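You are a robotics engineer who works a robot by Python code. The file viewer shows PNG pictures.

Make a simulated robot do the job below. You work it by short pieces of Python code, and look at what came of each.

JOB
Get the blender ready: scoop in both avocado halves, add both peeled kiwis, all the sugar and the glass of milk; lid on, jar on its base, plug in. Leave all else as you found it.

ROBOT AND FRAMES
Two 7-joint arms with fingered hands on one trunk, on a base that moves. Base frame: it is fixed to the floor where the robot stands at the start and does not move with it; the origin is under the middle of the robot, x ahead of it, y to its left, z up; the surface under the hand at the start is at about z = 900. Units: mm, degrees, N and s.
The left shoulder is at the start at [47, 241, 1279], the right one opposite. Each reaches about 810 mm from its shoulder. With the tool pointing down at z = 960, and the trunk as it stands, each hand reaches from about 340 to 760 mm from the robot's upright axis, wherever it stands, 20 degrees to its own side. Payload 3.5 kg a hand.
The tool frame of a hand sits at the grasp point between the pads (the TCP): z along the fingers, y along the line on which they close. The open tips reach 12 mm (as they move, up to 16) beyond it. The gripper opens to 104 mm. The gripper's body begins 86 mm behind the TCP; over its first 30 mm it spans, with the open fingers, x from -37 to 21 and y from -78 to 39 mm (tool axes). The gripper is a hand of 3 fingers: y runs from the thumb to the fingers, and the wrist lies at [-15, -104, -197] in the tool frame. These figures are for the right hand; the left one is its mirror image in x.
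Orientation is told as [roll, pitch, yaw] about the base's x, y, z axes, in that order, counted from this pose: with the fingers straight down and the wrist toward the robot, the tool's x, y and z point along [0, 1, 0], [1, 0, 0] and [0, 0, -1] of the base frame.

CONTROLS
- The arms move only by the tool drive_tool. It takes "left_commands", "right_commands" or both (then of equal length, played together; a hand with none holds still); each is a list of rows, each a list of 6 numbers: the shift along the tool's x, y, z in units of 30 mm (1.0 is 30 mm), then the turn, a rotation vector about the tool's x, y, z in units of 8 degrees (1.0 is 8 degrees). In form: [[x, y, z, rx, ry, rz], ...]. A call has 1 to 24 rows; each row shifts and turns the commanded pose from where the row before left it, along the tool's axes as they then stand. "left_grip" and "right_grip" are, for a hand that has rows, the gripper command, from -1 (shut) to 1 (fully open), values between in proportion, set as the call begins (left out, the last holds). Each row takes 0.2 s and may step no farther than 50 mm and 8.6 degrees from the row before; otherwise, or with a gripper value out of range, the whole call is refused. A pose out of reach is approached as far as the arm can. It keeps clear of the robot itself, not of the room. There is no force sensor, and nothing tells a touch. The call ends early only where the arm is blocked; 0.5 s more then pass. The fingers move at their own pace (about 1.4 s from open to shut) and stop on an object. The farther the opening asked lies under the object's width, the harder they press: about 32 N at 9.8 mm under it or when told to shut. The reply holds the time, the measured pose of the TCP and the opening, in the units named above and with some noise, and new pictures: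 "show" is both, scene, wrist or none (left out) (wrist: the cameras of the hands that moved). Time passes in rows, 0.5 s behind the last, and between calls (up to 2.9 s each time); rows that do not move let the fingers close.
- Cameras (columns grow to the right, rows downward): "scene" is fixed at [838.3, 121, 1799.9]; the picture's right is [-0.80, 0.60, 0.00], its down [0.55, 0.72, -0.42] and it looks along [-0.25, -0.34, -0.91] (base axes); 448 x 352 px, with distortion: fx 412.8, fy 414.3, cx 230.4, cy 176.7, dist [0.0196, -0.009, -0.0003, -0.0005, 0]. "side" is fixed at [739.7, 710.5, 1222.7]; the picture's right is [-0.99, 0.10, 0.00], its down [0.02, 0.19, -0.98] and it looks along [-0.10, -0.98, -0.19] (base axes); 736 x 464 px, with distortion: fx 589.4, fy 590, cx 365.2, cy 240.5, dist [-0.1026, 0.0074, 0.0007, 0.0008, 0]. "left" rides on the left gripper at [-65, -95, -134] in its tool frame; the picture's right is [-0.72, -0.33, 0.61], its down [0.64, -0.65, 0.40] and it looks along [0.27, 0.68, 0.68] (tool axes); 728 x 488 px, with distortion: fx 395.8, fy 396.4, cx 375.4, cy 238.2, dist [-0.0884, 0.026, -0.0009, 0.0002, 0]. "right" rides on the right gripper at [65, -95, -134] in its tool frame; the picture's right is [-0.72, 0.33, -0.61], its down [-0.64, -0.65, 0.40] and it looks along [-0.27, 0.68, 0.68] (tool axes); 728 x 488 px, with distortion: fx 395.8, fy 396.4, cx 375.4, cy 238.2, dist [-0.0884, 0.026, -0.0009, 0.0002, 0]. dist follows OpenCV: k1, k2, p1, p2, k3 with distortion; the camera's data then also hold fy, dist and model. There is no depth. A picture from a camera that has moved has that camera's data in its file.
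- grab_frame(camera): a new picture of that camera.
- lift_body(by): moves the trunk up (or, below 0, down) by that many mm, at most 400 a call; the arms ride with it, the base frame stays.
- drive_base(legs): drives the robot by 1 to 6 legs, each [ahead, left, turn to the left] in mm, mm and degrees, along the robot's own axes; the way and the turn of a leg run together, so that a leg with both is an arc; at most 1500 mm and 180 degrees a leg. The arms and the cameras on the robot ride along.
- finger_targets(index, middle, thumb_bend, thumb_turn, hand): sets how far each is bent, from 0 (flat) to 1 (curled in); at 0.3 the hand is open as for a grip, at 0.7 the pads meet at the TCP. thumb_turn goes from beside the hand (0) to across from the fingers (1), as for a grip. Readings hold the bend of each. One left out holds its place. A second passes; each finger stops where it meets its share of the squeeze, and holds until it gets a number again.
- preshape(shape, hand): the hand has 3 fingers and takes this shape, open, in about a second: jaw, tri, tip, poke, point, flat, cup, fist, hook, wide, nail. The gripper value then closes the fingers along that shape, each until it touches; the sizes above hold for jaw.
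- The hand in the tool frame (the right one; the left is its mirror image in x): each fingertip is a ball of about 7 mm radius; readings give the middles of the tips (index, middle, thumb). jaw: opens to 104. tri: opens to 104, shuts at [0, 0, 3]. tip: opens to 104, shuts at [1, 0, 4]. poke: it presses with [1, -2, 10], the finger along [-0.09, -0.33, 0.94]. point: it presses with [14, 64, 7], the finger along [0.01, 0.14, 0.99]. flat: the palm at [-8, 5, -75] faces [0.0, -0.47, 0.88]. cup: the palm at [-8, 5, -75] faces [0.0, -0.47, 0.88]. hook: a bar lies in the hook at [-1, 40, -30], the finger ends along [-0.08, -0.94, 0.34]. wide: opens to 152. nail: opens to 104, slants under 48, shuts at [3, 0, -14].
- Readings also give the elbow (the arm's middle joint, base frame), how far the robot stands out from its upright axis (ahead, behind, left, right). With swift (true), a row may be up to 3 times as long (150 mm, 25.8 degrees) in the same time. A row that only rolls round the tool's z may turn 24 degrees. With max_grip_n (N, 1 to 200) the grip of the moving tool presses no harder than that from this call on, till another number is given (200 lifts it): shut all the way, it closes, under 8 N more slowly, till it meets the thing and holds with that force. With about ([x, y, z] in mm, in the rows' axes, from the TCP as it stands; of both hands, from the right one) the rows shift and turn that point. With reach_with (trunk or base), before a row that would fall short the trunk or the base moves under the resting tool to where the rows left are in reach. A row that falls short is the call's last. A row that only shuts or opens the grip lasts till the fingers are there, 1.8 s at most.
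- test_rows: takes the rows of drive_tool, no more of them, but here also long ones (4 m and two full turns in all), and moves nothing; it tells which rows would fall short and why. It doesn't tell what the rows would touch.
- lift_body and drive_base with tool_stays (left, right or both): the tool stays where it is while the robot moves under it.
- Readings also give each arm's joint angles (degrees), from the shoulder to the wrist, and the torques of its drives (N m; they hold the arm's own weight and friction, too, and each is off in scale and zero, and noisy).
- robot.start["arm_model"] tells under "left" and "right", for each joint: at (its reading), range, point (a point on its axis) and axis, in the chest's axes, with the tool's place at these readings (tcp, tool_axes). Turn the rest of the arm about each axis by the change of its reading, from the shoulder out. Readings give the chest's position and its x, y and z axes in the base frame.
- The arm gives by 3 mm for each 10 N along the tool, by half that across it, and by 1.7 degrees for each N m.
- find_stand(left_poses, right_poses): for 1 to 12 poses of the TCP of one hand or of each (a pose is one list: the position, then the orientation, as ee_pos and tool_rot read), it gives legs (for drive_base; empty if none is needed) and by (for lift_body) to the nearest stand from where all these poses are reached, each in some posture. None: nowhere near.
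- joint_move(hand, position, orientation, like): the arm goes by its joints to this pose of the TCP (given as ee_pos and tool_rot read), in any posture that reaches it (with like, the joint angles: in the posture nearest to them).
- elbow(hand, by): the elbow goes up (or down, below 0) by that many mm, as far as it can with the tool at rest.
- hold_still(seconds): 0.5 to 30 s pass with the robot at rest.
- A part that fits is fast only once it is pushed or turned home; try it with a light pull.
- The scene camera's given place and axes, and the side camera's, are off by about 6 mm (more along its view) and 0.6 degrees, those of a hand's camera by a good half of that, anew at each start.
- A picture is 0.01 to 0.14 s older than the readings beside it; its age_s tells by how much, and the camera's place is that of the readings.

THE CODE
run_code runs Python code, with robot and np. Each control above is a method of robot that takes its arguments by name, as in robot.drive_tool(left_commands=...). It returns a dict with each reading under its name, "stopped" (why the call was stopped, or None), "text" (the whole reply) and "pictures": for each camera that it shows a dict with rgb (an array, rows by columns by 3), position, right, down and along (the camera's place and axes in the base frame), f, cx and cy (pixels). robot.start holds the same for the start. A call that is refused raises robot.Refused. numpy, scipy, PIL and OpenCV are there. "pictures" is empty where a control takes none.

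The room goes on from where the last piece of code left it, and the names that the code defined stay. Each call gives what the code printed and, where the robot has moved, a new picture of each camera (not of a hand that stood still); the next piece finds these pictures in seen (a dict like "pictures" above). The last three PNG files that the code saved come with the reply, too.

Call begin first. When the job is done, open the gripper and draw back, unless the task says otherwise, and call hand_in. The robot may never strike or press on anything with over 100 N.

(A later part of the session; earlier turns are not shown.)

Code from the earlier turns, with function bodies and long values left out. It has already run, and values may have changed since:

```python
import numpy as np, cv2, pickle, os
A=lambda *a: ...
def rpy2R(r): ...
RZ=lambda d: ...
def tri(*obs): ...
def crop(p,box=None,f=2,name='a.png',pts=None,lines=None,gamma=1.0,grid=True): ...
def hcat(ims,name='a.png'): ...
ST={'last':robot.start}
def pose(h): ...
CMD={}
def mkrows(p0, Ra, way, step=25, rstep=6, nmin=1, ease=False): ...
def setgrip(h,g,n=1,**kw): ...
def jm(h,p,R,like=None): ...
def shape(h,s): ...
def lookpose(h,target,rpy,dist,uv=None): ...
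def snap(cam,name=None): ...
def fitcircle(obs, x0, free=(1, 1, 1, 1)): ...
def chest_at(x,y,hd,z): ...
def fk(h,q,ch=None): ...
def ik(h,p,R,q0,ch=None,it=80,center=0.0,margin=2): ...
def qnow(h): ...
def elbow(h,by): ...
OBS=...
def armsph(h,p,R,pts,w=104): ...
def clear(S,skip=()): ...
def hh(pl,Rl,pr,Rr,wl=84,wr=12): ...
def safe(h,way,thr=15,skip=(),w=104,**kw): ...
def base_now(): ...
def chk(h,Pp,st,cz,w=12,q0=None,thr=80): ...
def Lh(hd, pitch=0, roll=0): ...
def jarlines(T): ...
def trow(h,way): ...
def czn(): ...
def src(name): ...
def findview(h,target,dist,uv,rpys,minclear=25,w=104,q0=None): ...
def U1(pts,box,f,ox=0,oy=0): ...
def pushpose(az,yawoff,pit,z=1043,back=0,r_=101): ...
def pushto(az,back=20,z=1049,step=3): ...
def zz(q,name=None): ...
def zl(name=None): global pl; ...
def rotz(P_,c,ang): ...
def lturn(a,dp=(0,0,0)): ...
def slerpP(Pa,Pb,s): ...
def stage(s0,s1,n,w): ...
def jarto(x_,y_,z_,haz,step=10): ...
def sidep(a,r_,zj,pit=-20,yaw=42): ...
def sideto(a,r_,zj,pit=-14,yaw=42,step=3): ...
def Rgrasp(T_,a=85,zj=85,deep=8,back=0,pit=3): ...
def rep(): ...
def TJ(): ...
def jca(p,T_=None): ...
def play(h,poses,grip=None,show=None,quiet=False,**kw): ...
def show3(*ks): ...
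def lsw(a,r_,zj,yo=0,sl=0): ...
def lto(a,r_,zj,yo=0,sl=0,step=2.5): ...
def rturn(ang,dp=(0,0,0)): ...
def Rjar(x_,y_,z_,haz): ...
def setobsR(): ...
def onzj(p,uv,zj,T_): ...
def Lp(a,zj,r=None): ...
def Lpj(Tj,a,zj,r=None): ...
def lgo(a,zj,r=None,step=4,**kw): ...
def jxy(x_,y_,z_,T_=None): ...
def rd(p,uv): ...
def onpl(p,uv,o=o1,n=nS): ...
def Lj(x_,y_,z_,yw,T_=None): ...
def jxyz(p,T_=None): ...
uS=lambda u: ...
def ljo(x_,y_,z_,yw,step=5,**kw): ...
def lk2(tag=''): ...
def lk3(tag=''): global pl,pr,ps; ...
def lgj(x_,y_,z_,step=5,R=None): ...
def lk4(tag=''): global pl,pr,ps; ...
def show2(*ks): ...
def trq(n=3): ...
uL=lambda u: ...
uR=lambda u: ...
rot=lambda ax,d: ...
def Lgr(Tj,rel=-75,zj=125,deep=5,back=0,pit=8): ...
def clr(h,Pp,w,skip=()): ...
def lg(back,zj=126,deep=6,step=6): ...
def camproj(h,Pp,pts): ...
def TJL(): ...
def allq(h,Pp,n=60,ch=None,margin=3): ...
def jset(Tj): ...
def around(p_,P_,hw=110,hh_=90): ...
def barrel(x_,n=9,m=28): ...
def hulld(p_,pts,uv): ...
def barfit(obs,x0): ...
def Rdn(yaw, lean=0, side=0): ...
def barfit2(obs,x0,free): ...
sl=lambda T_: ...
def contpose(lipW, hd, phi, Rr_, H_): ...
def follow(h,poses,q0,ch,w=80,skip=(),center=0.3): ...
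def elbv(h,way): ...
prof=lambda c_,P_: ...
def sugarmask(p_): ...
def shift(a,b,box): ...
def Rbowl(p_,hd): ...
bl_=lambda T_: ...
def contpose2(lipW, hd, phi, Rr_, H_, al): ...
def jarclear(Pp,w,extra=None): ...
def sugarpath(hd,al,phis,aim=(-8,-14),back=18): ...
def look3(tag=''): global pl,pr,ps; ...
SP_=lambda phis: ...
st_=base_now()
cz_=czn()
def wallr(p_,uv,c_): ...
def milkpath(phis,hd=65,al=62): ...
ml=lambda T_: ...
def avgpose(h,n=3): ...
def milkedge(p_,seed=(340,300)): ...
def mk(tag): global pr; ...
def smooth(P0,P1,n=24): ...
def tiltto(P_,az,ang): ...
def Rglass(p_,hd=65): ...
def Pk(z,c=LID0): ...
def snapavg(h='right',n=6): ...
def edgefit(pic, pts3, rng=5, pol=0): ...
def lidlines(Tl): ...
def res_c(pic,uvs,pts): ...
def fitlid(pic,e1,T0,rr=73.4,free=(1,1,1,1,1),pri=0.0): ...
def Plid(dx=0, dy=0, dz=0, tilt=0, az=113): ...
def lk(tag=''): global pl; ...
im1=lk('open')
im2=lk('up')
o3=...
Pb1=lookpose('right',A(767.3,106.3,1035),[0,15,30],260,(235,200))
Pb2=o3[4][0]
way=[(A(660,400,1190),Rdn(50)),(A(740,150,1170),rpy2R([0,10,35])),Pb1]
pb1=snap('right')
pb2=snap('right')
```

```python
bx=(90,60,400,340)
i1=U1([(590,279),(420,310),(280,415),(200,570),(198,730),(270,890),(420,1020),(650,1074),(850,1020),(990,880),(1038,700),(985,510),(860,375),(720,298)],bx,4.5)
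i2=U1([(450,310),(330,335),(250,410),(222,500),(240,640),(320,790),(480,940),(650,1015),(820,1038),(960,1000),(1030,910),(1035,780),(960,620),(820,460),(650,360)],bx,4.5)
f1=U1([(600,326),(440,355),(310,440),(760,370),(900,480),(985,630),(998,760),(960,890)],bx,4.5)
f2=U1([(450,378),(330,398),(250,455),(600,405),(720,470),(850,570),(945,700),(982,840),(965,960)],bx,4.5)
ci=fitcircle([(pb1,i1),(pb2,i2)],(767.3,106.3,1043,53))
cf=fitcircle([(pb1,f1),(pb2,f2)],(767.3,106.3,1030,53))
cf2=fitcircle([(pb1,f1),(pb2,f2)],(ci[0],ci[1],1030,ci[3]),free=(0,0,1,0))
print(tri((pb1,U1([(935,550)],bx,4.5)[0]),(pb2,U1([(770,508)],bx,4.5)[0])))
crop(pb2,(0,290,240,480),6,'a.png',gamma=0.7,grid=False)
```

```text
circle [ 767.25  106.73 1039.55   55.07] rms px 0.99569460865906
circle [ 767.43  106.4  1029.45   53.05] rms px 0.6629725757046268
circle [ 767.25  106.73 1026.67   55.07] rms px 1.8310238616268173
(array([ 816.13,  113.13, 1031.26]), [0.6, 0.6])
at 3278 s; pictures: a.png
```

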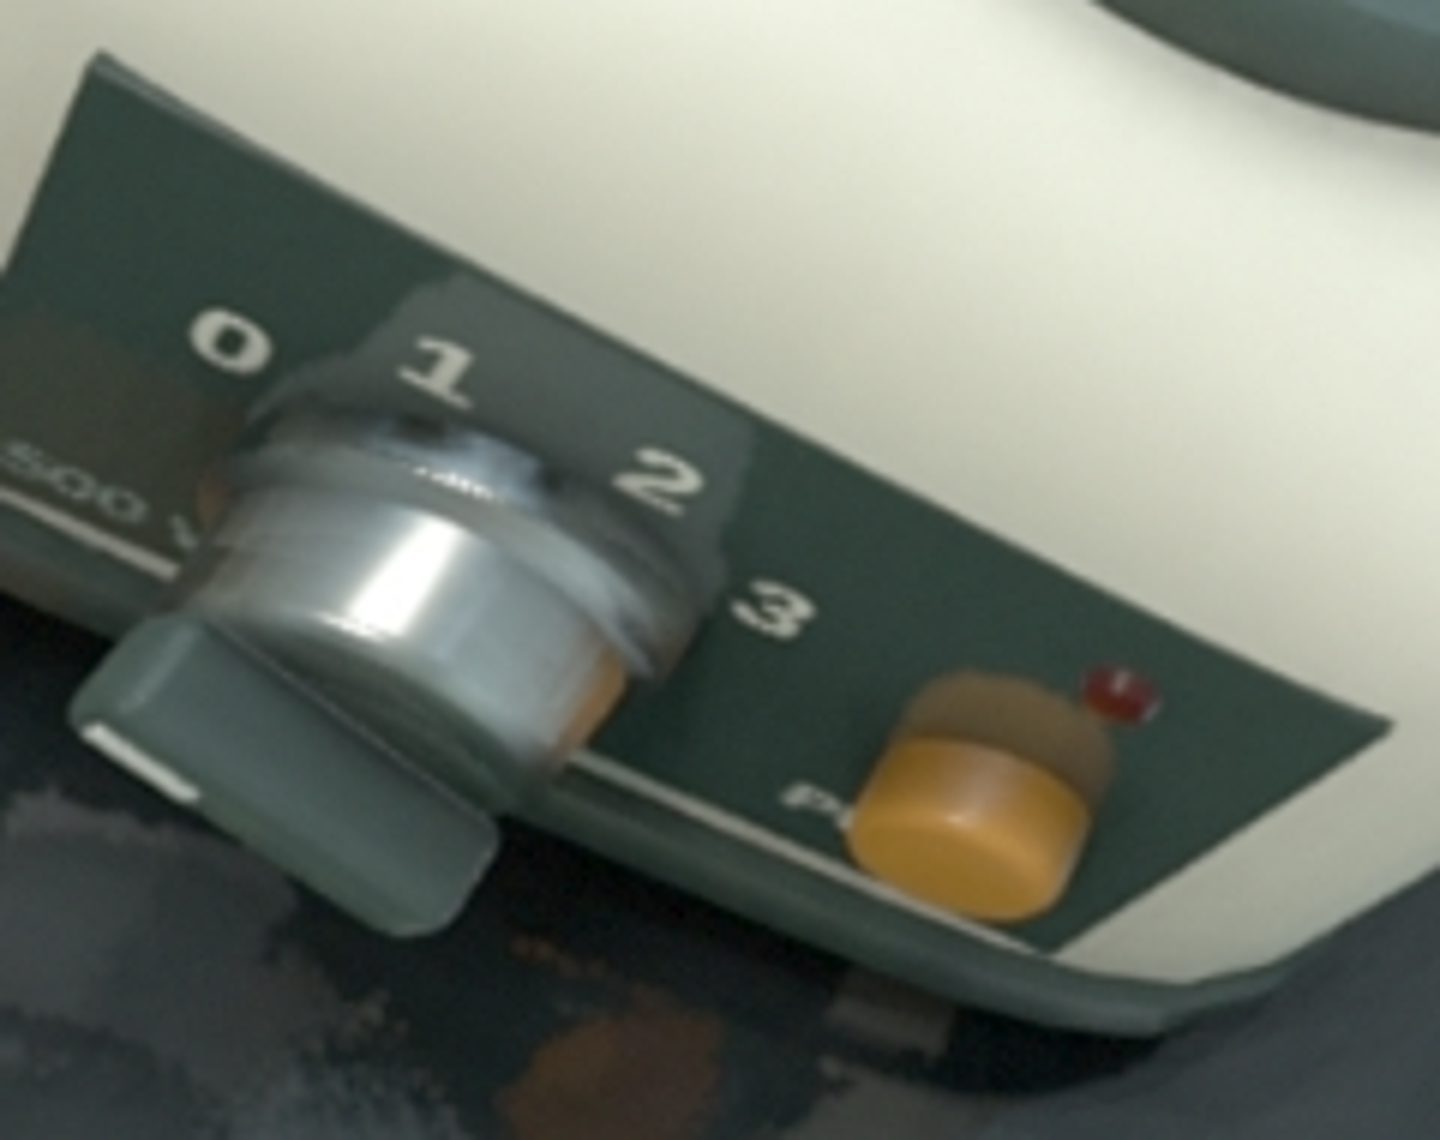

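```python
print(src('handsph')); print(src('jarclear')); print(src('mkrows')); print(src('shape')); print(src('hh'))
BC=A(767.3,106.6,1029)
TJ2=(A(631.8,538.3,917),RZ(58-180))
def jpose(p,haz): return (A(p),RZ(haz-180))
def jarway(haz2,zj=124):
    w=[Lgr(TJ2,-75,zj,1,back=100),Lgr(TJ2,-75,zj,1),Lgr(jpose((631.8,538.3,1065),58),-75,zj,1),Lgr(jpose((BC[0],BC[1],1065),haz2),-75,zj,1),Lgr(jpose(BC,haz2),-75,zj,1),Lgr(jpose(BC,haz2),-75,zj,1,back=100)]
    return w[0:1]+mkrows(*w[0],w[1:],45,8)
out=[]
for x_,y_,hd in [(63.8,331.4,20),(64,331,0),(64,250,0),(64,180,0),(100,180,0),(100,250,-15),(64,300,-15),(100,130,10),(120,200,-10),(40,250,-10),(100,300,-25),(60,200,10)]:
    ch=chest_at(x_,y_,hd,1259)
    for haz2 in (58,35,15):
        ps_=jarway(haz2)
        q0,e0=ik('left',*ps_[0],[50,50,-50,100,100,-40,-30],ch,it=150)
        w_,mg,qs,cl=follow('left',ps_,q0,ch,w=140,skip=('jar','jarh','jknob'))
        ah=min((RZ(-hd)@(fk('left',q,ch)[2][5]-A(x_,y_,0)))[0] for q in qs)
        print((x_,y_,hd),haz2,'err',round(max(w_,e0),1),'mg',mg.min().round(),mg.argmin(),'ahead',round(ah),qs[0].round(),cl)
```

```text
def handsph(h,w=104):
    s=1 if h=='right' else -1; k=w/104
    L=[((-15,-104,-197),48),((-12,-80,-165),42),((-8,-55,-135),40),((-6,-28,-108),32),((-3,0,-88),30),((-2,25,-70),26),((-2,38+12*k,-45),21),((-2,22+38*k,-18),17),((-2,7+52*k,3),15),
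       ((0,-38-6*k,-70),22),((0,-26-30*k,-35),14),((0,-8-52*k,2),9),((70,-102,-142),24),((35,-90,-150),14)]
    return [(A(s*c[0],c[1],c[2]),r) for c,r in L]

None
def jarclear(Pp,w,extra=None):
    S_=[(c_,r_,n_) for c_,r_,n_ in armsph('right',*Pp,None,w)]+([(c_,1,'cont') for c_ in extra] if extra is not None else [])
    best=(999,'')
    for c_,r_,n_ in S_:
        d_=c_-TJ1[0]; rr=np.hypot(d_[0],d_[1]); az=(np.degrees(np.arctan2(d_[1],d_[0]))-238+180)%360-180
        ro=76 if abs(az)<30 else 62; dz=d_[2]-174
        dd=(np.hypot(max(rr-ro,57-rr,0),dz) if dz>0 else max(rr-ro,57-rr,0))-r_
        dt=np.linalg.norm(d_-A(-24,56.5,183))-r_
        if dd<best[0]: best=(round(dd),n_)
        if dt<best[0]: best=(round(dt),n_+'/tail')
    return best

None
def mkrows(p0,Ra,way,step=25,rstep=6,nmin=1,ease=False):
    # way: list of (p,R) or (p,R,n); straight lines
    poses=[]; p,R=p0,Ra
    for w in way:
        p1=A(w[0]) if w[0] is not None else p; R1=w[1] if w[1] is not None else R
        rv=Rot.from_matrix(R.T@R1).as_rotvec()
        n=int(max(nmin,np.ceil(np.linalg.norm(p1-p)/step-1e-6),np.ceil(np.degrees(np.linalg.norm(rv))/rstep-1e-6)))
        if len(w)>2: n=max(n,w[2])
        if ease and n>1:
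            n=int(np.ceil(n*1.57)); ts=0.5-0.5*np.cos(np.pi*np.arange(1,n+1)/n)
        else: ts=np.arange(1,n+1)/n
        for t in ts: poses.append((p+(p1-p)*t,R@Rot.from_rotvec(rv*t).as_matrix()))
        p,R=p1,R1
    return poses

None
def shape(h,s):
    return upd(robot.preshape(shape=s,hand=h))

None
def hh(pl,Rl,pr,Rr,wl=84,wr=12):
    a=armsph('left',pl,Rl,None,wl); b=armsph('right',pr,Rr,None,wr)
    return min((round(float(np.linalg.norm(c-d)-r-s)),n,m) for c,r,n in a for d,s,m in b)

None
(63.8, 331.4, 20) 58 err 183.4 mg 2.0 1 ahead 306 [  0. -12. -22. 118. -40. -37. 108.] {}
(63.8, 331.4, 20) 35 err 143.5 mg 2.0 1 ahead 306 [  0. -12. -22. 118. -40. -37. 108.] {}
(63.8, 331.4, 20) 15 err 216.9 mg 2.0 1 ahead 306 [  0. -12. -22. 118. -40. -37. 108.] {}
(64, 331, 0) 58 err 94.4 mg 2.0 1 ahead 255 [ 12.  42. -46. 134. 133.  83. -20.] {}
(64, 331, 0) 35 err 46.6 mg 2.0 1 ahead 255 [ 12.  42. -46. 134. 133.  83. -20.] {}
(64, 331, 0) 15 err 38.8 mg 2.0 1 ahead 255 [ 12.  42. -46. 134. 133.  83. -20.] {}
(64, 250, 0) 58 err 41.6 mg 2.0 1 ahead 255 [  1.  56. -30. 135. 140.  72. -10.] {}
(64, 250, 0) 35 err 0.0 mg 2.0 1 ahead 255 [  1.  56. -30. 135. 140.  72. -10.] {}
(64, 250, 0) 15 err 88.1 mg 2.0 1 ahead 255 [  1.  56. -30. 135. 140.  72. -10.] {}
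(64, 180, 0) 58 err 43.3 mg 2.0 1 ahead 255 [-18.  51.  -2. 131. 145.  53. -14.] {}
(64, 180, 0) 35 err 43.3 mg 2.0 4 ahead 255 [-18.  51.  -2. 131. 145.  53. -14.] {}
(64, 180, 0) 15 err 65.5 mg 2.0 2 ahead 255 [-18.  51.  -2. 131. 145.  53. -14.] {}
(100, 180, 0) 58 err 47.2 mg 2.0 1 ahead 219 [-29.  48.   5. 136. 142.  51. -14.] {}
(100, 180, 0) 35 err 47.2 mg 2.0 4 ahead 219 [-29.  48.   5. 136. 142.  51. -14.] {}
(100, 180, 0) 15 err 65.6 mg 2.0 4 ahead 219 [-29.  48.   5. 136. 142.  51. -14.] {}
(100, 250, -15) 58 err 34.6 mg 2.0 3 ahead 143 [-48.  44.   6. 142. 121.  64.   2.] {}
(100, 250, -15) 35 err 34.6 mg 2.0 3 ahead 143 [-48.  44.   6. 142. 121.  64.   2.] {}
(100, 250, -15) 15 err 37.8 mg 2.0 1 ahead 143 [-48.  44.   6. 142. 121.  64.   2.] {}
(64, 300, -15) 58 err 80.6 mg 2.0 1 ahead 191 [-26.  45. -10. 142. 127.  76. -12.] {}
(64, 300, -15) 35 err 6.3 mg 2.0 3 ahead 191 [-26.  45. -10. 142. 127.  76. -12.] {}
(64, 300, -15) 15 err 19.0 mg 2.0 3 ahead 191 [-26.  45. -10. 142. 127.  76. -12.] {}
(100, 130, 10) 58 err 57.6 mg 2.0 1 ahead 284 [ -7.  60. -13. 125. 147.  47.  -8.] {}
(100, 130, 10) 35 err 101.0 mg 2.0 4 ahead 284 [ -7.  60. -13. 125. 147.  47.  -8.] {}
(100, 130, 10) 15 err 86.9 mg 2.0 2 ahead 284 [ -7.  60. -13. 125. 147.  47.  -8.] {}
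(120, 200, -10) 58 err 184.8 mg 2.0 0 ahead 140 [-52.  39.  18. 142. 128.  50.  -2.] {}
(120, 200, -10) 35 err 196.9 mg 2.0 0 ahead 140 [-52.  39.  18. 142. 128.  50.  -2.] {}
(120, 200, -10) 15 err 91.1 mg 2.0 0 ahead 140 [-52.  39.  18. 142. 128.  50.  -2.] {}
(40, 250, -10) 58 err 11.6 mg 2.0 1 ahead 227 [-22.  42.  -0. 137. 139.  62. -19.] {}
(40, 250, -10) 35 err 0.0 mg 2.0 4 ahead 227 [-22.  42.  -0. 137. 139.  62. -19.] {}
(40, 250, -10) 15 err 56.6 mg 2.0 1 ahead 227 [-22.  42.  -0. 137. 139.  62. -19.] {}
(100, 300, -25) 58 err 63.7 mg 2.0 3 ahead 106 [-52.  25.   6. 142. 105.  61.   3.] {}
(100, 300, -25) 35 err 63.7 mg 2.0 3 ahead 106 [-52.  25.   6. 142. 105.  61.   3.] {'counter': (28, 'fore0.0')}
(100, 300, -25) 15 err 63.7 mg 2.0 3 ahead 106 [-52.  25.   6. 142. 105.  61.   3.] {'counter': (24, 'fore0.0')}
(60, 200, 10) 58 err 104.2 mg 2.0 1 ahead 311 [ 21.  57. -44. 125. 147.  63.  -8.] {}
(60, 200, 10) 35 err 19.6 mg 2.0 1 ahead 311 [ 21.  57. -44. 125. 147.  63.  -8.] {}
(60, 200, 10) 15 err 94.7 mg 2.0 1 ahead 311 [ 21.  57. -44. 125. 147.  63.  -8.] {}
at 3278 s; pictures: none, as the robot has not moved
```

```python
def evalway(h,way,stand,cz,seeds,w=140,skip=('jar','jarh','jknob')):
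    ch=chest_at(*stand,cz); ps_=way[0:1]+mkrows(*way[0],way[1:],40,8); o=[]
    for s in seeds:
        q0,e0=ik(h,*ps_[0],s,ch,it=120)
        if e0>1: continue
        w_,mg,qs,cl=follow(h,ps_,q0,ch,w=w,skip=skip)
        ah=min((RZ(-stand[2])@(fk(h,q,ch)[2][5]-A(*stand[:2],0)))[0] for q in qs)
        if w_<1: o.append((float(mg.min().round()),int(mg.argmin()),round(ah),qs[0].round().astype(int).tolist(),qs[-1].round().astype(int).tolist(),cl))
    return o
wpick=[Lgr(TJ2,-75,124,1,back=100),Lgr(TJ2,-75,124,1),Lgr(jpose((631.8,538.3,1065),58),-75,124,1)]
seeds=[[10,20,-40,115,-50,-50,115],[20,45,-40,125,130,60,-10],[50,50,-50,100,100,-40,-30]]
for stand in [(63.8,331.4,20),(30,400,20),(0,420,10),(0,350,10),(0,300,0),(0,480,0),(-30,400,0),(20,300,20),(60,250,20),(0,520,15)]:
    for o in evalway('left',wpick,stand,1259,seeds): print(stand,o)
print()
for haz2 in (58,35):
  wpl=[Lgr(jpose((BC[0],BC[1],1065),haz2),-75,124,1),Lgr(jpose(BC,haz2),-75,124,1),Lgr(jpose(BC,haz2),-75,124,1,back=100)]
  for stand in [(140,0,10),(140,60,0),(130,120,0),(150,-50,20),(130,60,20),(130,120,-15)]:
    for o in evalway('left',wpl,stand,1259,seeds): print(haz2,stand,o)
```

```text
(63.8, 331.4, 20) (16.0, 1, 306, [8, 3, -33, 118, -45, -49, 127], [39, -6, -37, 107, -33, -69, 121], {})
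(63.8, 331.4, 20) (17.0, 4, 306, [24, 20, -52, 118, 137, 66, -32], [40, -4, -38, 107, 147, 70, -58], {})
(63.8, 331.4, 20) (11.0, 1, 306, [0, -12, -22, 118, -40, -37, 108], [39, -6, -37, 107, -33, -69, 121], {})
(30, 400, 20) (10.0, 1, 314, [14, -6, -41, 107, -55, -53, 134], [47, -12, -46, 92, -38, -71, 132], {})
(30, 400, 20) (11.0, 1, 314, [27, 6, -56, 107, 131, 68, -33], [46, -12, -45, 92, 141, 71, -48], {})
(30, 400, 20) (10.0, 1, 314, [9, -12, -35, 107, -57, -46, 127], [47, -12, -46, 92, -38, -71, 132], {})
(0, 420, 10) (13.0, 1, 332, [14, -4, -36, 108, -58, -57, 136], [46, -9, -38, 93, -42, -72, 131], {})
(0, 420, 10) (14.0, 1, 332, [26, 9, -50, 108, 129, 72, -32], [45, -9, -38, 93, 137, 72, -50], {})
(0, 420, 10) (12.0, 1, 332, [10, -11, -30, 108, -61, -49, 131], [45, -9, -38, 93, -42, -72, 131], {})
(0, 350, 10) (16.0, 1, 344, [12, 2, -27, 113, -48, -52, 131], [42, -4, -29, 100, -36, -67, 123], {})
(0, 350, 10) (20.0, 1, 344, [25, 20, -46, 113, 136, 68, -30], [42, -3, -30, 100, 144, 67, -57], {})
(0, 350, 10) (12.0, 1, 344, [7, -11, -17, 113, -47, -40, 117], [42, -4, -29, 100, -36, -66, 122], {})
(0, 300, 0) (20.0, 3, 319, [3, 13, -12, 124, -40, -51, 131], [33, 3, -11, 114, -30, -66, 111], {})
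(0, 300, 0) (13.0, 4, 319, [15, 39, -35, 124, 141, 71, -22], [35, 9, -15, 114, 151, 69, -63], {})
(0, 300, 0) (12.0, 4, 319, [22, 45, -45, 124, 143, 76, -15], [35, 10, -16, 114, 152, 69, -62], {})
(0, 480, 0) (14.0, 1, 319, [11, -5, -36, 110, -67, -64, 140], [43, -9, -36, 97, -50, -78, 131], {})
(0, 480, 0) (14.0, 1, 319, [22, 7, -48, 110, 121, 79, -32], [43, -9, -36, 97, 130, 78, -50], {})
(0, 480, 0) (13.0, 1, 319, [8, -10, -32, 110, -70, -58, 137], [43, -9, -36, 97, -50, -78, 131], {})
(-30, 400, 0) (18.0, 1, 349, [12, 1, -24, 113, -55, -56, 135], [41, -4, -24, 100, -43, -69, 124], {})
(-30, 400, 0) (20.0, 1, 349, [23, 19, -41, 113, 132, 74, -30], [42, -3, -25, 100, 138, 69, -56], {})
(-30, 400, 0) (14.0, 1, 349, [8, -9, -16, 113, -57, -46, 126], [41, -4, -24, 100, -43, -69, 124], {})
(20, 300, 20) (14.0, 1, 358, [16, 3, -29, 110, -39, -46, 127], [45, -5, -33, 96, -29, -62, 122], {})
(20, 300, 20) (13.0, 4, 358, [30, 21, -50, 110, 142, 61, -30], [45, -4, -34, 96, 151, 63, -56], {})
(20, 300, 20) (11.0, 1, 358, [9, -12, -16, 110, -33, -35, 104], [44, -5, -33, 96, -29, -62, 122], {})
(60, 250, 20) (19.0, 1, 337, [10, 12, -24, 118, -30, -45, 125], [38, 0, -26, 108, -22, -62, 113], {})
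(60, 250, 20) (5.0, 4, 337, [27, 33, -48, 118, 146, 60, -26], [42, 6, -32, 108, 159, 65, -59], {})
(60, 250, 20) (5.0, 4, 337, [30, 36, -53, 118, 146, 62, -22], [42, 7, -32, 108, 159, 65, -58], {})
(0, 520, 15) (2.0, 1, 309, [21, -16, -51, 90, -68, -64, 147], [59, -21, -57, 71, -40, -79, 149], {})
(0, 520, 15) (2.0, 1, 309, [30, -10, -60, 90, 121, 75, -28], [59, -21, -57, 71, 140, 79, -31], {})
(0, 520, 15) (2.0, 1, 309, [20, -16, -50, 90, -68, -64, 146], [59, -21, -57, 71, -40, -79, 149], {})

58 (140, 0, 10) (11.0, 1, 326, [44, -12, -37, 93, -45, -71, 129], [29, -4, -41, 118, -47, -78, 124], {})
58 (140, 0, 10) (16.0, 1, 326, [49, -6, -45, 93, 140, 77, -44], [29, -4, -42, 118, 133, 78, -56], {})
58 (140, 0, 10) (10.0, 1, 326, [43, -13, -36, 93, -46, -70, 128], [29, -4, -41, 118, -47, -78, 123], {})
58 (140, 60, 0) (11.0, 1, 314, [42, -12, -35, 96, -53, -77, 130], [26, -6, -41, 120, -58, -83, 124], {})
58 (140, 60, 0) (17.0, 1, 314, [47, -6, -43, 96, 133, 84, -45], [27, -6, -42, 120, 122, 84, -56], {})
58 (140, 60, 0) (10.0, 1, 314, [41, -13, -34, 96, -54, -76, 129], [26, -6, -41, 120, -58, -83, 124], {})
58 (130, 120, 0) (6.0, 1, 324, [49, -17, -42, 83, -54, -81, 139], [33, -11, -48, 108, -61, -88, 131], {})
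58 (130, 120, 0) (10.0, 1, 324, [52, -13, -46, 83, 131, 84, -38], [33, -11, -48, 108, 119, 88, -49], {})
58 (130, 120, 0) (6.0, 1, 324, [49, -17, -42, 83, -54, -81, 139], [33, -11, -48, 108, -61, -88, 131], {})
58 (150, -50, 20) (9.0, 1, 335, [46, -14, -40, 89, -39, -66, 129], [32, -3, -43, 115, -38, -73, 123], {})
58 (150, -50, 20) (15.0, 1, 335, [51, -8, -47, 89, 146, 70, -44], [33, -3, -43, 115, 142, 73, -56], {})
58 (150, -50, 20) (9.0, 1, 335, [46, -14, -39, 89, -39, -65, 128], [32, -3, -43, 115, -38, -73, 123], {})
58 (130, 60, 20) (2.0, 1, 316, [63, -21, -61, 68, -34, -76, 152], [41, -14, -58, 99, -46, -81, 137], {})
58 (130, 60, 20) (2.0, 1, 316, [63, -21, -61, 68, 146, 76, -28], [40, -14, -57, 99, 133, 81, -44], {})
58 (130, 60, 20) (2.0, 1, 316, [63, -21, -61, 68, -34, -76, 152], [41, -14, -58, 99, -46, -81, 137], {})
58 (130, 120, -15) (14.0, 1, 320, [39, -9, -28, 101, -61, -82, 128], [23, -7, -35, 122, -68, -87, 123], {})
58 (130, 120, -15) (16.0, 1, 320, [44, -1, -36, 101, 126, 90, -46], [23, -7, -36, 122, 112, 87, -57], {})
58 (130, 120, -15) (11.0, 1, 320, [38, -12, -26, 101, -63, -79, 127], [23, -7, -35, 122, -68, -87, 123], {})
35 (140, 0, 10) (22.0, 3, 366, [43, 0, -32, 101, -12, -56, 113], [29, 10, -25, 122, -6, -59, 108], {})
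35 (140, 0, 10) (15.0, 1, 366, [39, -8, -24, 101, -13, -54, 102], [28, 9, -24, 122, -5, -58, 106], {})
35 (140, 60, 0) (15.0, 3, 334, [39, 0, -29, 108, -22, -63, 115], [23, 8, -24, 129, -17, -65, 109], {})
35 (140, 60, 0) (2.0, 4, 334, [45, 9, -38, 108, 160, 67, -54], [27, 15, -29, 129, 162, 68, -62], {})
35 (140, 60, 0) (14.0, 1, 334, [35, -9, -22, 108, -23, -59, 104], [23, 7, -23, 129, -17, -65, 108], {})
35 (130, 120, 0) (16.0, 1, 344, [43, -7, -34, 98, -29, -62, 121], [28, 3, -33, 122, -27, -67, 116], {})
35 (130, 120, 0) (9.0, 4, 344, [50, 1, -44, 98, 155, 68, -48], [31, 6, -36, 122, 154, 69, -60], {})
35 (130, 120, 0) (12.0, 1, 344, [40, -11, -30, 98, -31, -60, 116], [28, 2, -33, 122, -27, -67, 115], {})
35 (150, -50, 20) (22.0, 1, 395, [48, -1, -36, 94, -4, -50, 111], [35, 11, -30, 114, 4, -52, 106], {})
35 (150, -50, 20) (16.0, 1, 395, [44, -7, -29, 94, -4, -49, 101], [35, 10, -29, 114, 4, -52, 104], {})
35 (130, 60, 20) (8.0, 1, 377, [52, -15, -44, 81, -19, -50, 123], [40, 0, -44, 107, -14, -57, 118], {})
35 (130, 60, 20) (8.0, 1, 377, [51, -15, -43, 81, -19, -50, 122], [40, 0, -44, 107, -14, -57, 118], {})
35 (130, 120, -15) (8.0, 3, 307, [34, 3, -22, 115, -30, -69, 115], [17, 7, -17, 136, -28, -70, 110], {})
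35 (130, 120, -15) (8.0, 3, 307, [42, 17, -35, 115, 155, 77, -49], [20, 14, -22, 136, 152, 74, -63], {})
35 (130, 120, -15) (8.0, 3, 307, [31, -8, -14, 115, -32, -63, 104], [17, 5, -17, 136, -28, -70, 108], {})
at 3278 s; pictures: none, as the robot has not moved
```

```python
print(src('Rh')); print(src('elbow')); print(src('elbv')); print(src('drive'))
def relp(x_,y_,z_,st=None):
    st=base_now() if st is None else st; return A(st[0],st[1],0)+RZ(st[2])@A(x_,y_,z_)
PRT=(relp(500,-200,1220),Rdn(20+10,30))
print(chk('right',PRT,base_now(),czn(),w=80))
way=[(A(690,60,1160),rpy2R([0,-20,10])),PRT]
print(trow('right',way)[:150])
safe('right',way,thr=15,w=80)
r=ST['last']; print(qnow('right'),r['right_elbow'],[k for k in r if 'out' in k or 'stand' in k])
wayl=[(A(520,715,1110),Lh(-45,18,40)),(A(490,690,1215),Lh(-31,20,10))]
print(trow('left',wayl)[:150])
safe('left',wayl,thr=15); print(qnow('left'))
```

```text
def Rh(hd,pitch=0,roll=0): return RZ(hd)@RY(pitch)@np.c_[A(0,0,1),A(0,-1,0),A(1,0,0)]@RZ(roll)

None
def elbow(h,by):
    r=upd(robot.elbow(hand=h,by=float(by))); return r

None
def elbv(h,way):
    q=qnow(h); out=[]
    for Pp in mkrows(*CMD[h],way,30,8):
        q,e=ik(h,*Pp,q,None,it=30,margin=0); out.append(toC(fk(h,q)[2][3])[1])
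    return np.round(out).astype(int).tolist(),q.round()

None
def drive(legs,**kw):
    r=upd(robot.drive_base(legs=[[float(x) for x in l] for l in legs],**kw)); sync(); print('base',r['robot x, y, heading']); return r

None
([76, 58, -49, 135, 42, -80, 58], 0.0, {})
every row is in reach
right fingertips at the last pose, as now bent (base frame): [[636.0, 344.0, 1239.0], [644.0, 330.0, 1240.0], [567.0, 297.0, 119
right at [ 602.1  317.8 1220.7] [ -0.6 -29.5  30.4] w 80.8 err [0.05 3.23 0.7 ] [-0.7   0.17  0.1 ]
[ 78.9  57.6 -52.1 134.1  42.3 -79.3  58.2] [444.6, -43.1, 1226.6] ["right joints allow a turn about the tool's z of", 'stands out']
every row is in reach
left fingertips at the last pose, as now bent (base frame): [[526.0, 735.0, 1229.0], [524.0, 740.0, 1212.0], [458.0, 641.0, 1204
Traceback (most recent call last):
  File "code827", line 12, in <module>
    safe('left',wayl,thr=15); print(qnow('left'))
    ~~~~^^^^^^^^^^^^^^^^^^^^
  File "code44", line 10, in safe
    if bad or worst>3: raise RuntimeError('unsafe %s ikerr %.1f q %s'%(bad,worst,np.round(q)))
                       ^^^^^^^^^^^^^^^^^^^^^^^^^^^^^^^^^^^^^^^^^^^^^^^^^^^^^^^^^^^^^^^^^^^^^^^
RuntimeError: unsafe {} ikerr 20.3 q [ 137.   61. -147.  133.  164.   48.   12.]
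at 3285 s; pictures: scene, right, side
```

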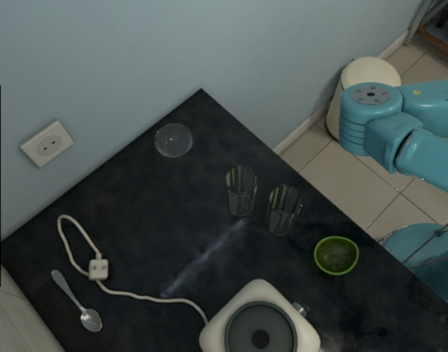

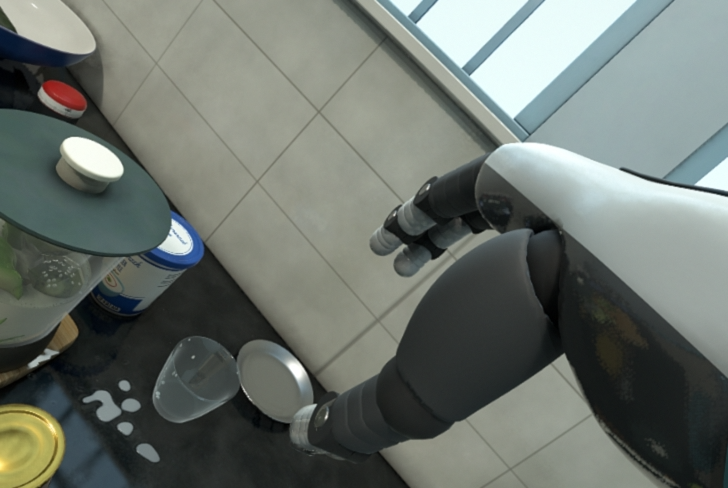

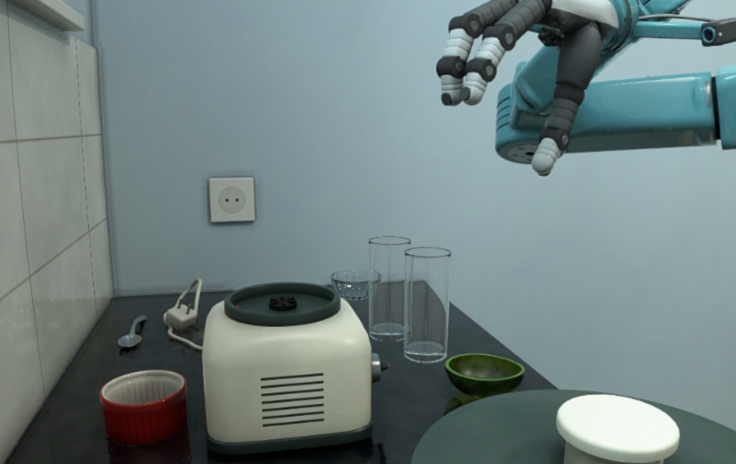

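```python
r=elbow('right',-220); print(r['right_elbow'],qnow('right'),r['stands out'],pose('right')[0]-CMD['right'][0])
Pu_=(A(545,715,1230),CMD['left'][1])
print(trow('left',[Pu_])[:100])
safe('left',[(A(545,715,1130),CMD['left'][1]),Pu_],thr=15); print(qnow('left'))
Pj=(A(520,660,1260),Lh(-17,15))
qs_=allq('left',Pj,40); print(qs_.round()[::3])
```

```text
[427.0, 142.8, 1067.1] [  49.5   12.    -5.2  134.1   19.3 -108.4   11.8] [648.0, 240.0, 429.0, 356.0] [-0.15  3.13  0.2 ]
every row is in reach
left fingertips at the last pose, as now bent (base frame): [[574.0, 721.0, 12
left at [ 544.7  716.7 1230.3] [-61.4 -56.8  20.4] w 101.4 err [-0.3  1.7  0.3] [ 0.22  0.06 -0.11]
[ 41.5  44.5 -21.8  94.2 136.4 -26.  -43.2]
[[  38.  -17.   -4.  133.  -16.  -88.   72.  228.  553. 1035.]
 [  38.  -20.   -3.  133.  -17.  -87.   69.  230.  538. 1038.]
 [  60.   37.  -42.  133.    8.  -93.  134.  177.  805. 1133.]
 [  98.   51.  -85.  133. -161.   85.  -14.  151.  850. 1274.]
 [ 100.   51.  -87.  133. -161.   84.  -13.  150.  850. 1278.]
 [ 134.   44. -126.  133.   24.  -75. -169.  139.  821. 1394.]
 [ 139.   42. -130.  133.   24.  -73. -165.  138.  811. 1411.]
 [ -34.  144.   41.  133.   24.  -70. -157.  138.  788. 1443.]]
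at 3292 s; pictures: scene, left, side
```

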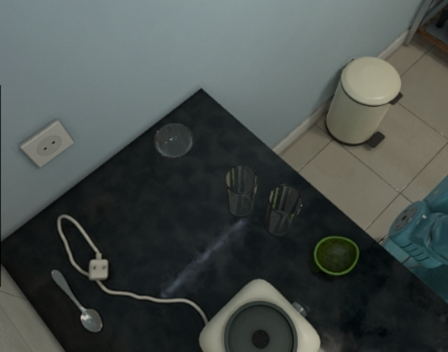

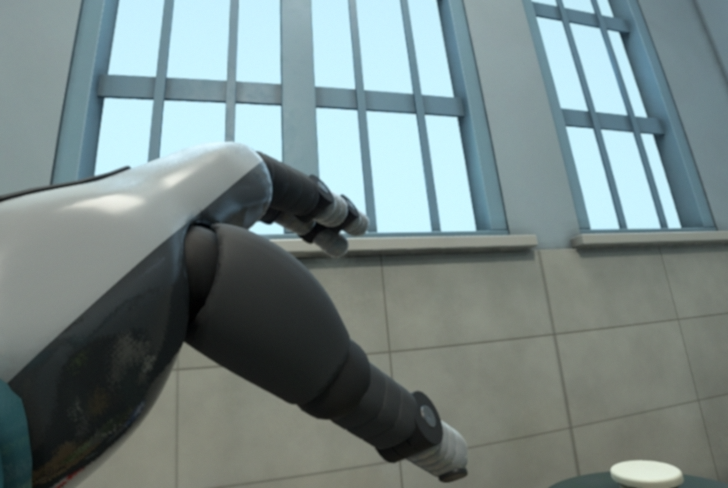

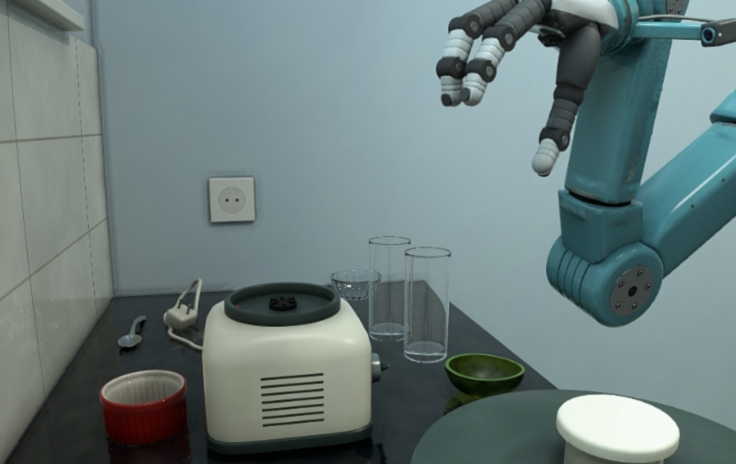

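```python
Pj=(A(560,680,1240),Lh(-17,10))
qj,e=ik('left',*Pj,[50,15,-30,120,-15,-80,110],None,it=150); print(qj.round(),e)
q0=qnow('left'); mn=999
for t in np.linspace(0,1,11):
    p_,R_,pts=fk('left',q0+(qj-q0)*t)[:3]
    cl=clear(armsph('left',p_,R_,pts,104)); k=min(cl,key=lambda k:cl[k][0]); print(round(t,1),p_.round(),k,cl[k],hh(p_,R_,*CMD['right'],104,80)[0])
```

```text
[ 42.  18. -23. 125.  -4. -77. 114.] 0.08160209806711399
0.0 [ 544.  717. 1230.] jar (144, 'hand11') 369
0.1 [ 537.  673. 1215.] jar (119, 'hand11') 321
0.2 [ 532.  638. 1197.] jar (103, 'hand11') 283
0.3 [ 531.  613. 1179.] jar (92, 'hand11') 258
0.4 [ 533.  599. 1164.] jknob (74, 'hand8') 248
0.5 [ 540.  593. 1155.] jknob (60, 'hand8') 250
0.6 [ 550.  596. 1153.] jar (56, 'hand8') 262
0.7 [ 561.  608. 1161.] jar (62, 'hand11') 263
0.8 [ 569.  626. 1179.] jar (72, 'hand11') 259
0.9 [ 570.  651. 1206.] jar (99, 'hand11') 261
1.0 [ 560.  680. 1240.] jar (141, 'hand11') 279
at 3292 s; pictures: none, as the robot has not moved
```

```python
safe('left',[(A(545,730,1300),CMD['left'][1])],thr=15); print(qnow('left'))
Pj=(A(560,700,1300),Lh(-17,10))
qj,e=ik('left',*Pj,[50,15,-30,120,-15,-80,110],None,it=150); print(qj.round(),e)
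q0=qnow('left'); mn=999
for t in np.linspace(0,1,11):
    p_,R_,pts=fk('left',q0+(qj-q0)*t)[:3]
    cl=clear(armsph('left',p_,R_,pts,104)); mn=min(mn,min(v[0] for v in cl.values()))
print(mn)
if mn>90:
    jm('left',*Pj,like=qj); print(qnow('left'))
```

```text
left at [ 545.5  730.5 1299.2] [-61.4 -56.8  20.3] w 101.4 err [ 0.5  0.5 -0.8] [ 0.22  0.06 -0.21]
[ 53.7  50.2 -28.3  93.2 136.4 -24.4 -33.4]
[ 52.  18. -18. 122.   3. -84. 109.] 0.0004397836649624101
116
left [559.9, 699.8, 1301.2] [-79.7, 0.0, 72.9] w 101.4 q [70.6, 43.1, -47.7, 122.3, 13.8, -79.0, 140.8] elb [168.2, 832.0, 1179.1]
t 3299.5 base [63.8, 331.5, 20.0] chest [92.1, 340.8, 1262.0]
[ 70.6  43.1 -47.7 122.3  13.8 -79.  140.8]
at 3300 s; pictures: scene, left, side
```

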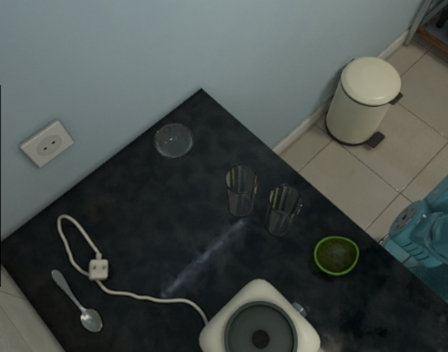

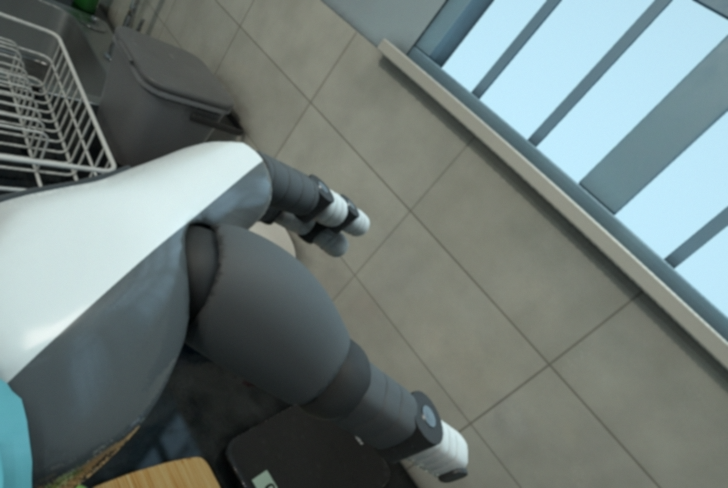

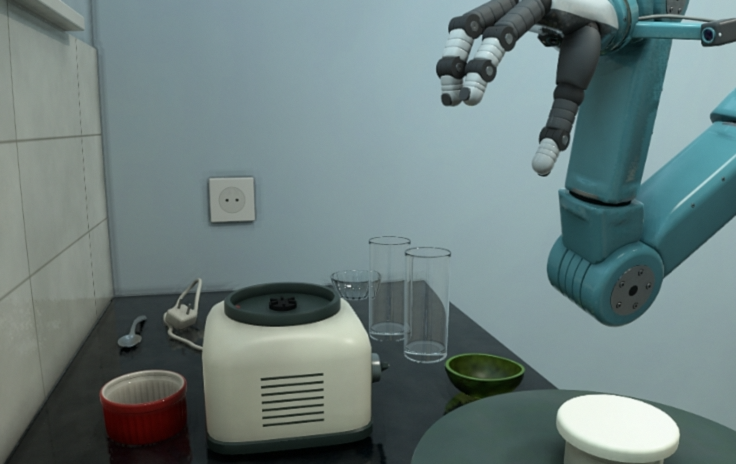

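```python
shape('left','wide'); setgrip('left',1,2,max_grip_n=200)
Pg=Lgr(TJ2,-75,124,1); Pp=Lgr(TJ2,-75,124,1,back=115)
# clearance to the lid disc and handle at the grasp
for c_,r_,n_ in armsph('left',*Pg,None,120):
    d_=c_-TJ2[0]; rr=np.hypot(*d_[:2]); dl=np.hypot(max(rr-73.4,0),max(174-d_[2],d_[2]-178,0))-r_
    if dl<35: print(n_,round(rr),round(d_[2]),r_,'lid',round(dl))
way=[(Pp[0]+A(-15,10,130),Pp[1]),Pp]
print(trow('left',way+[Pg])[:100])
safe('left',way,thr=12,w=150,skip=('jar',)); print(qnow('left'),ST['last']['left_fingertips'])
pl=snap('left'); crop(pl,(0,0,728,488),2,'a.png',lines=jarlines(TJ2),gamma=0.8)
```

```text
left at [ 559.7  699.9 1301.2] [-79.7   0.   72.9] w 151.5 err [-0.2  0.1  0. ] [0. 0. 0.]
hand3 110 133 32 lid 23
hand4 87 133 30 lid 13
hand5 73 132 26 lid 16
hand6 68 128 21 lid 25
hand7 68 125 17 lid 32
hand9 82 134 22 lid 19
hand10 69 129 14 lid 31
every row is in reach
left fingertips at the last pose, as now bent (base frame): [[646.0, 621.0, 10
left at [ 524.9  569.5 1055.6] [-82.2  -0.2  73.1] w 151.6 err [ 1.05 -1.8  -1.4 ] [ 0.13 -0.25  0.1 ]
[ 30.4  26.1 -60.6 119.9 -41.6 -72.5 155.7] [[-6.7, 83.0, -13.9], [11.1, 82.3, -12.6], [0.3, -84.1, -15.4]]
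at 3307 s; pictures: scene, left, side, a.png
```

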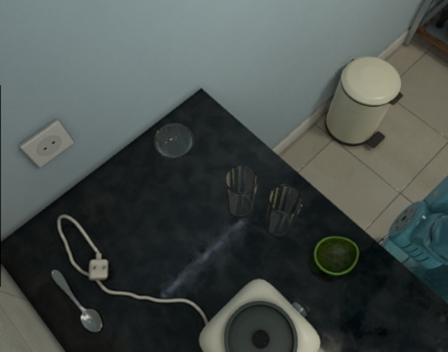

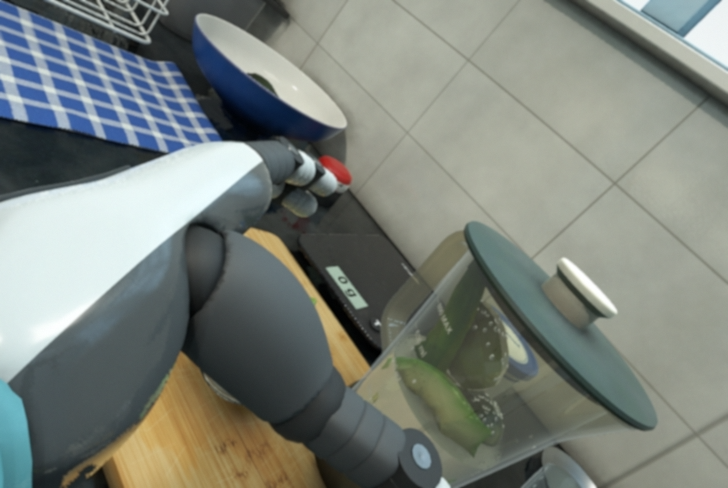

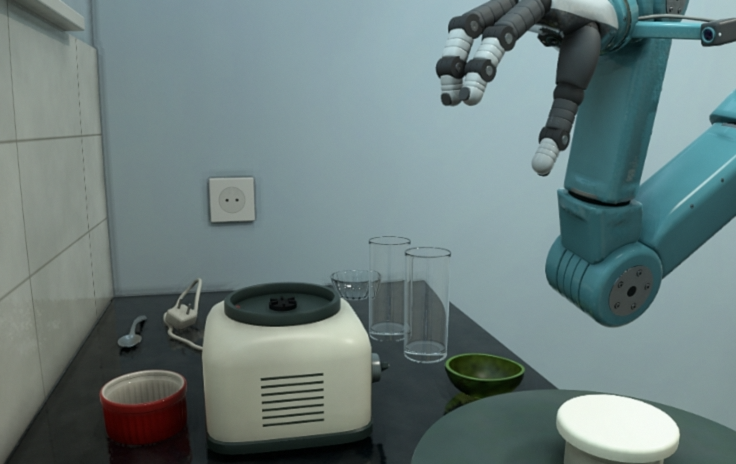

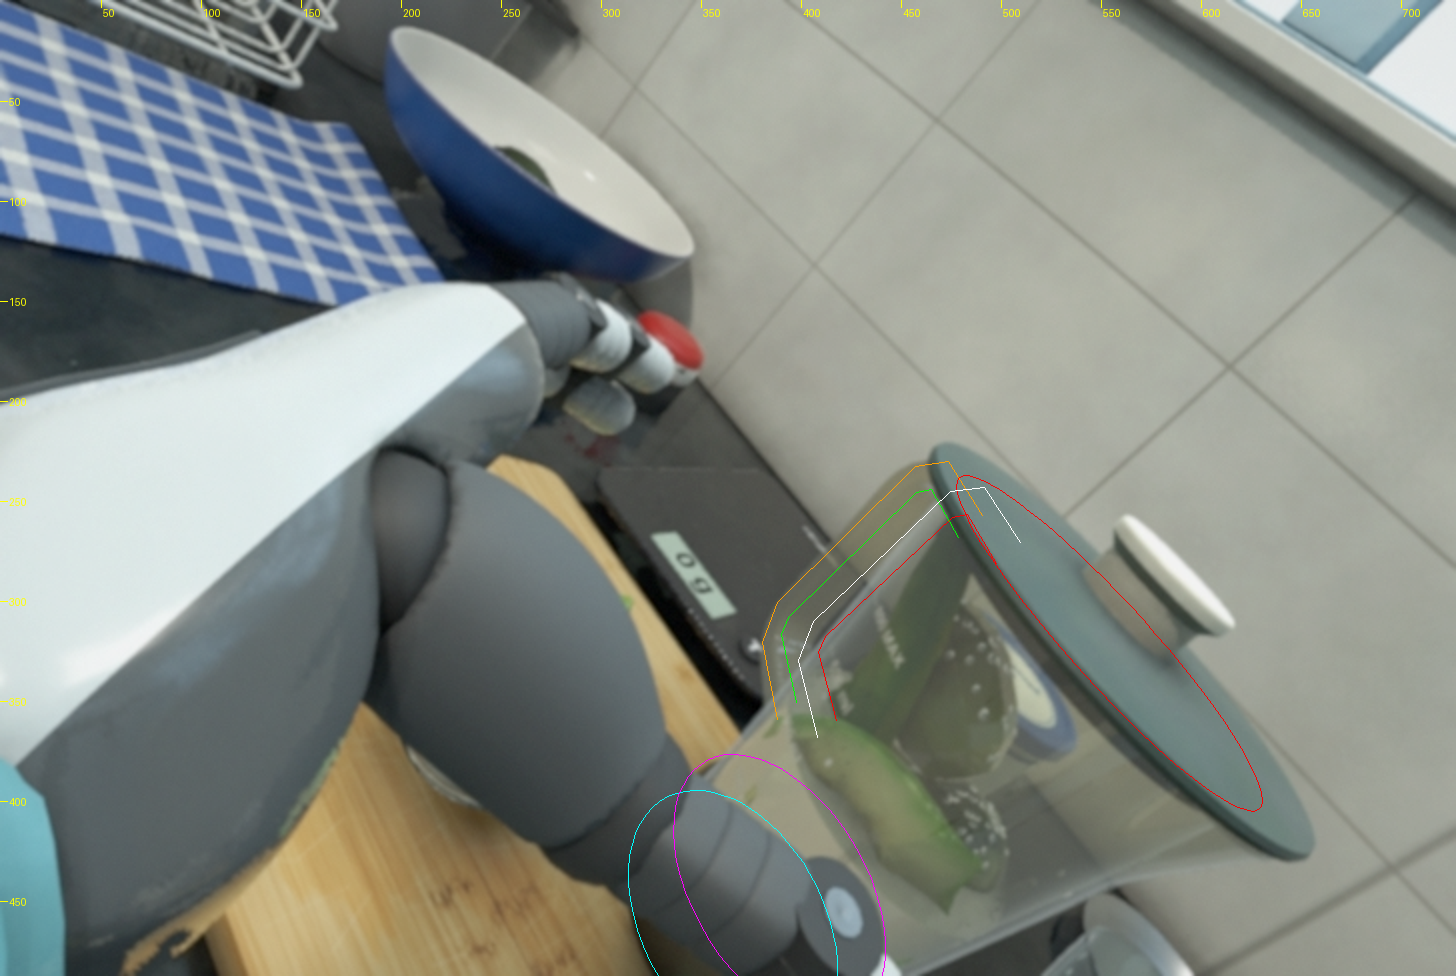

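```python
r=play('left',smooth(CMD['left'],Lgr(TJ2,-75,124,1,back=30),8)); t0=A(r['left_joint torques'])
r=play('left',smooth(CMD['left'],Pg,6)); print(t0,r['left_joint torques'])
pl0=snap('left'); pr0=snap('right')
r=setgrip('left',-1,4,max_grip_n=10); print(r['left_fingertips'])
r=setgrip('left',-1,4,max_grip_n=200); print(r['left_fingertips'],r['left_joint torques'])
pl=snap('left'); pr=snap('right')
hcat([crop(p_,(200,60,728,488),1.8,None,gamma=0.8,grid=False) for p_ in (pl0,pl)],'a.png')
hcat([crop(p_,(0,40,260,400),3,None,gamma=0.8,grid=False) for p_ in (pr0,pr)],'b.png')
```

```text
left at [ 606.7  546.5 1043. ] [-82.2  -0.2  73.1] w 151.6 err [ 2.35 -0.19 -2.18] [ 0.13 -0.25  0.1 ]
left at [ 634.7  536.  1038.7] [-82.4  -0.2  73. ] w 151.6 err [ 1.94 -2.01 -2.3 ] [ 0.07 -0.44 -0.  ]
[ 9.95 -1.53  3.37  4.69 -0.88  0.25 -0.12] [11.59, -2.35, 3.79, 4.61, -0.8, 0.27, -0.12]
left at [ 634.2  537.3 1040.1] [-82.4  -0.2  73. ] w 131.3 err [ 1.44 -0.71 -0.9 ] [ 0.07 -0.44 -0.  ]
[[-5.6, 64.0, -1.3], [11.0, 58.9, 3.8], [0.3, -81.2, -12.3]]
left at [ 634.3  537.6 1040.1] [-82.4  -0.1  73.2] w 131.7 err [ 1.54 -0.41 -0.9 ] [-0.02 -0.41  0.2 ]
[[-6.3, 63.4, -1.1], [11.0, 58.9, 3.8], [1.2, -82.2, -13.7]] [12.01, -3.03, 3.29, 4.76, -0.86, 0.72, -0.05]
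at 3318 s; pictures: scene, left, side, a.png, b.png
```

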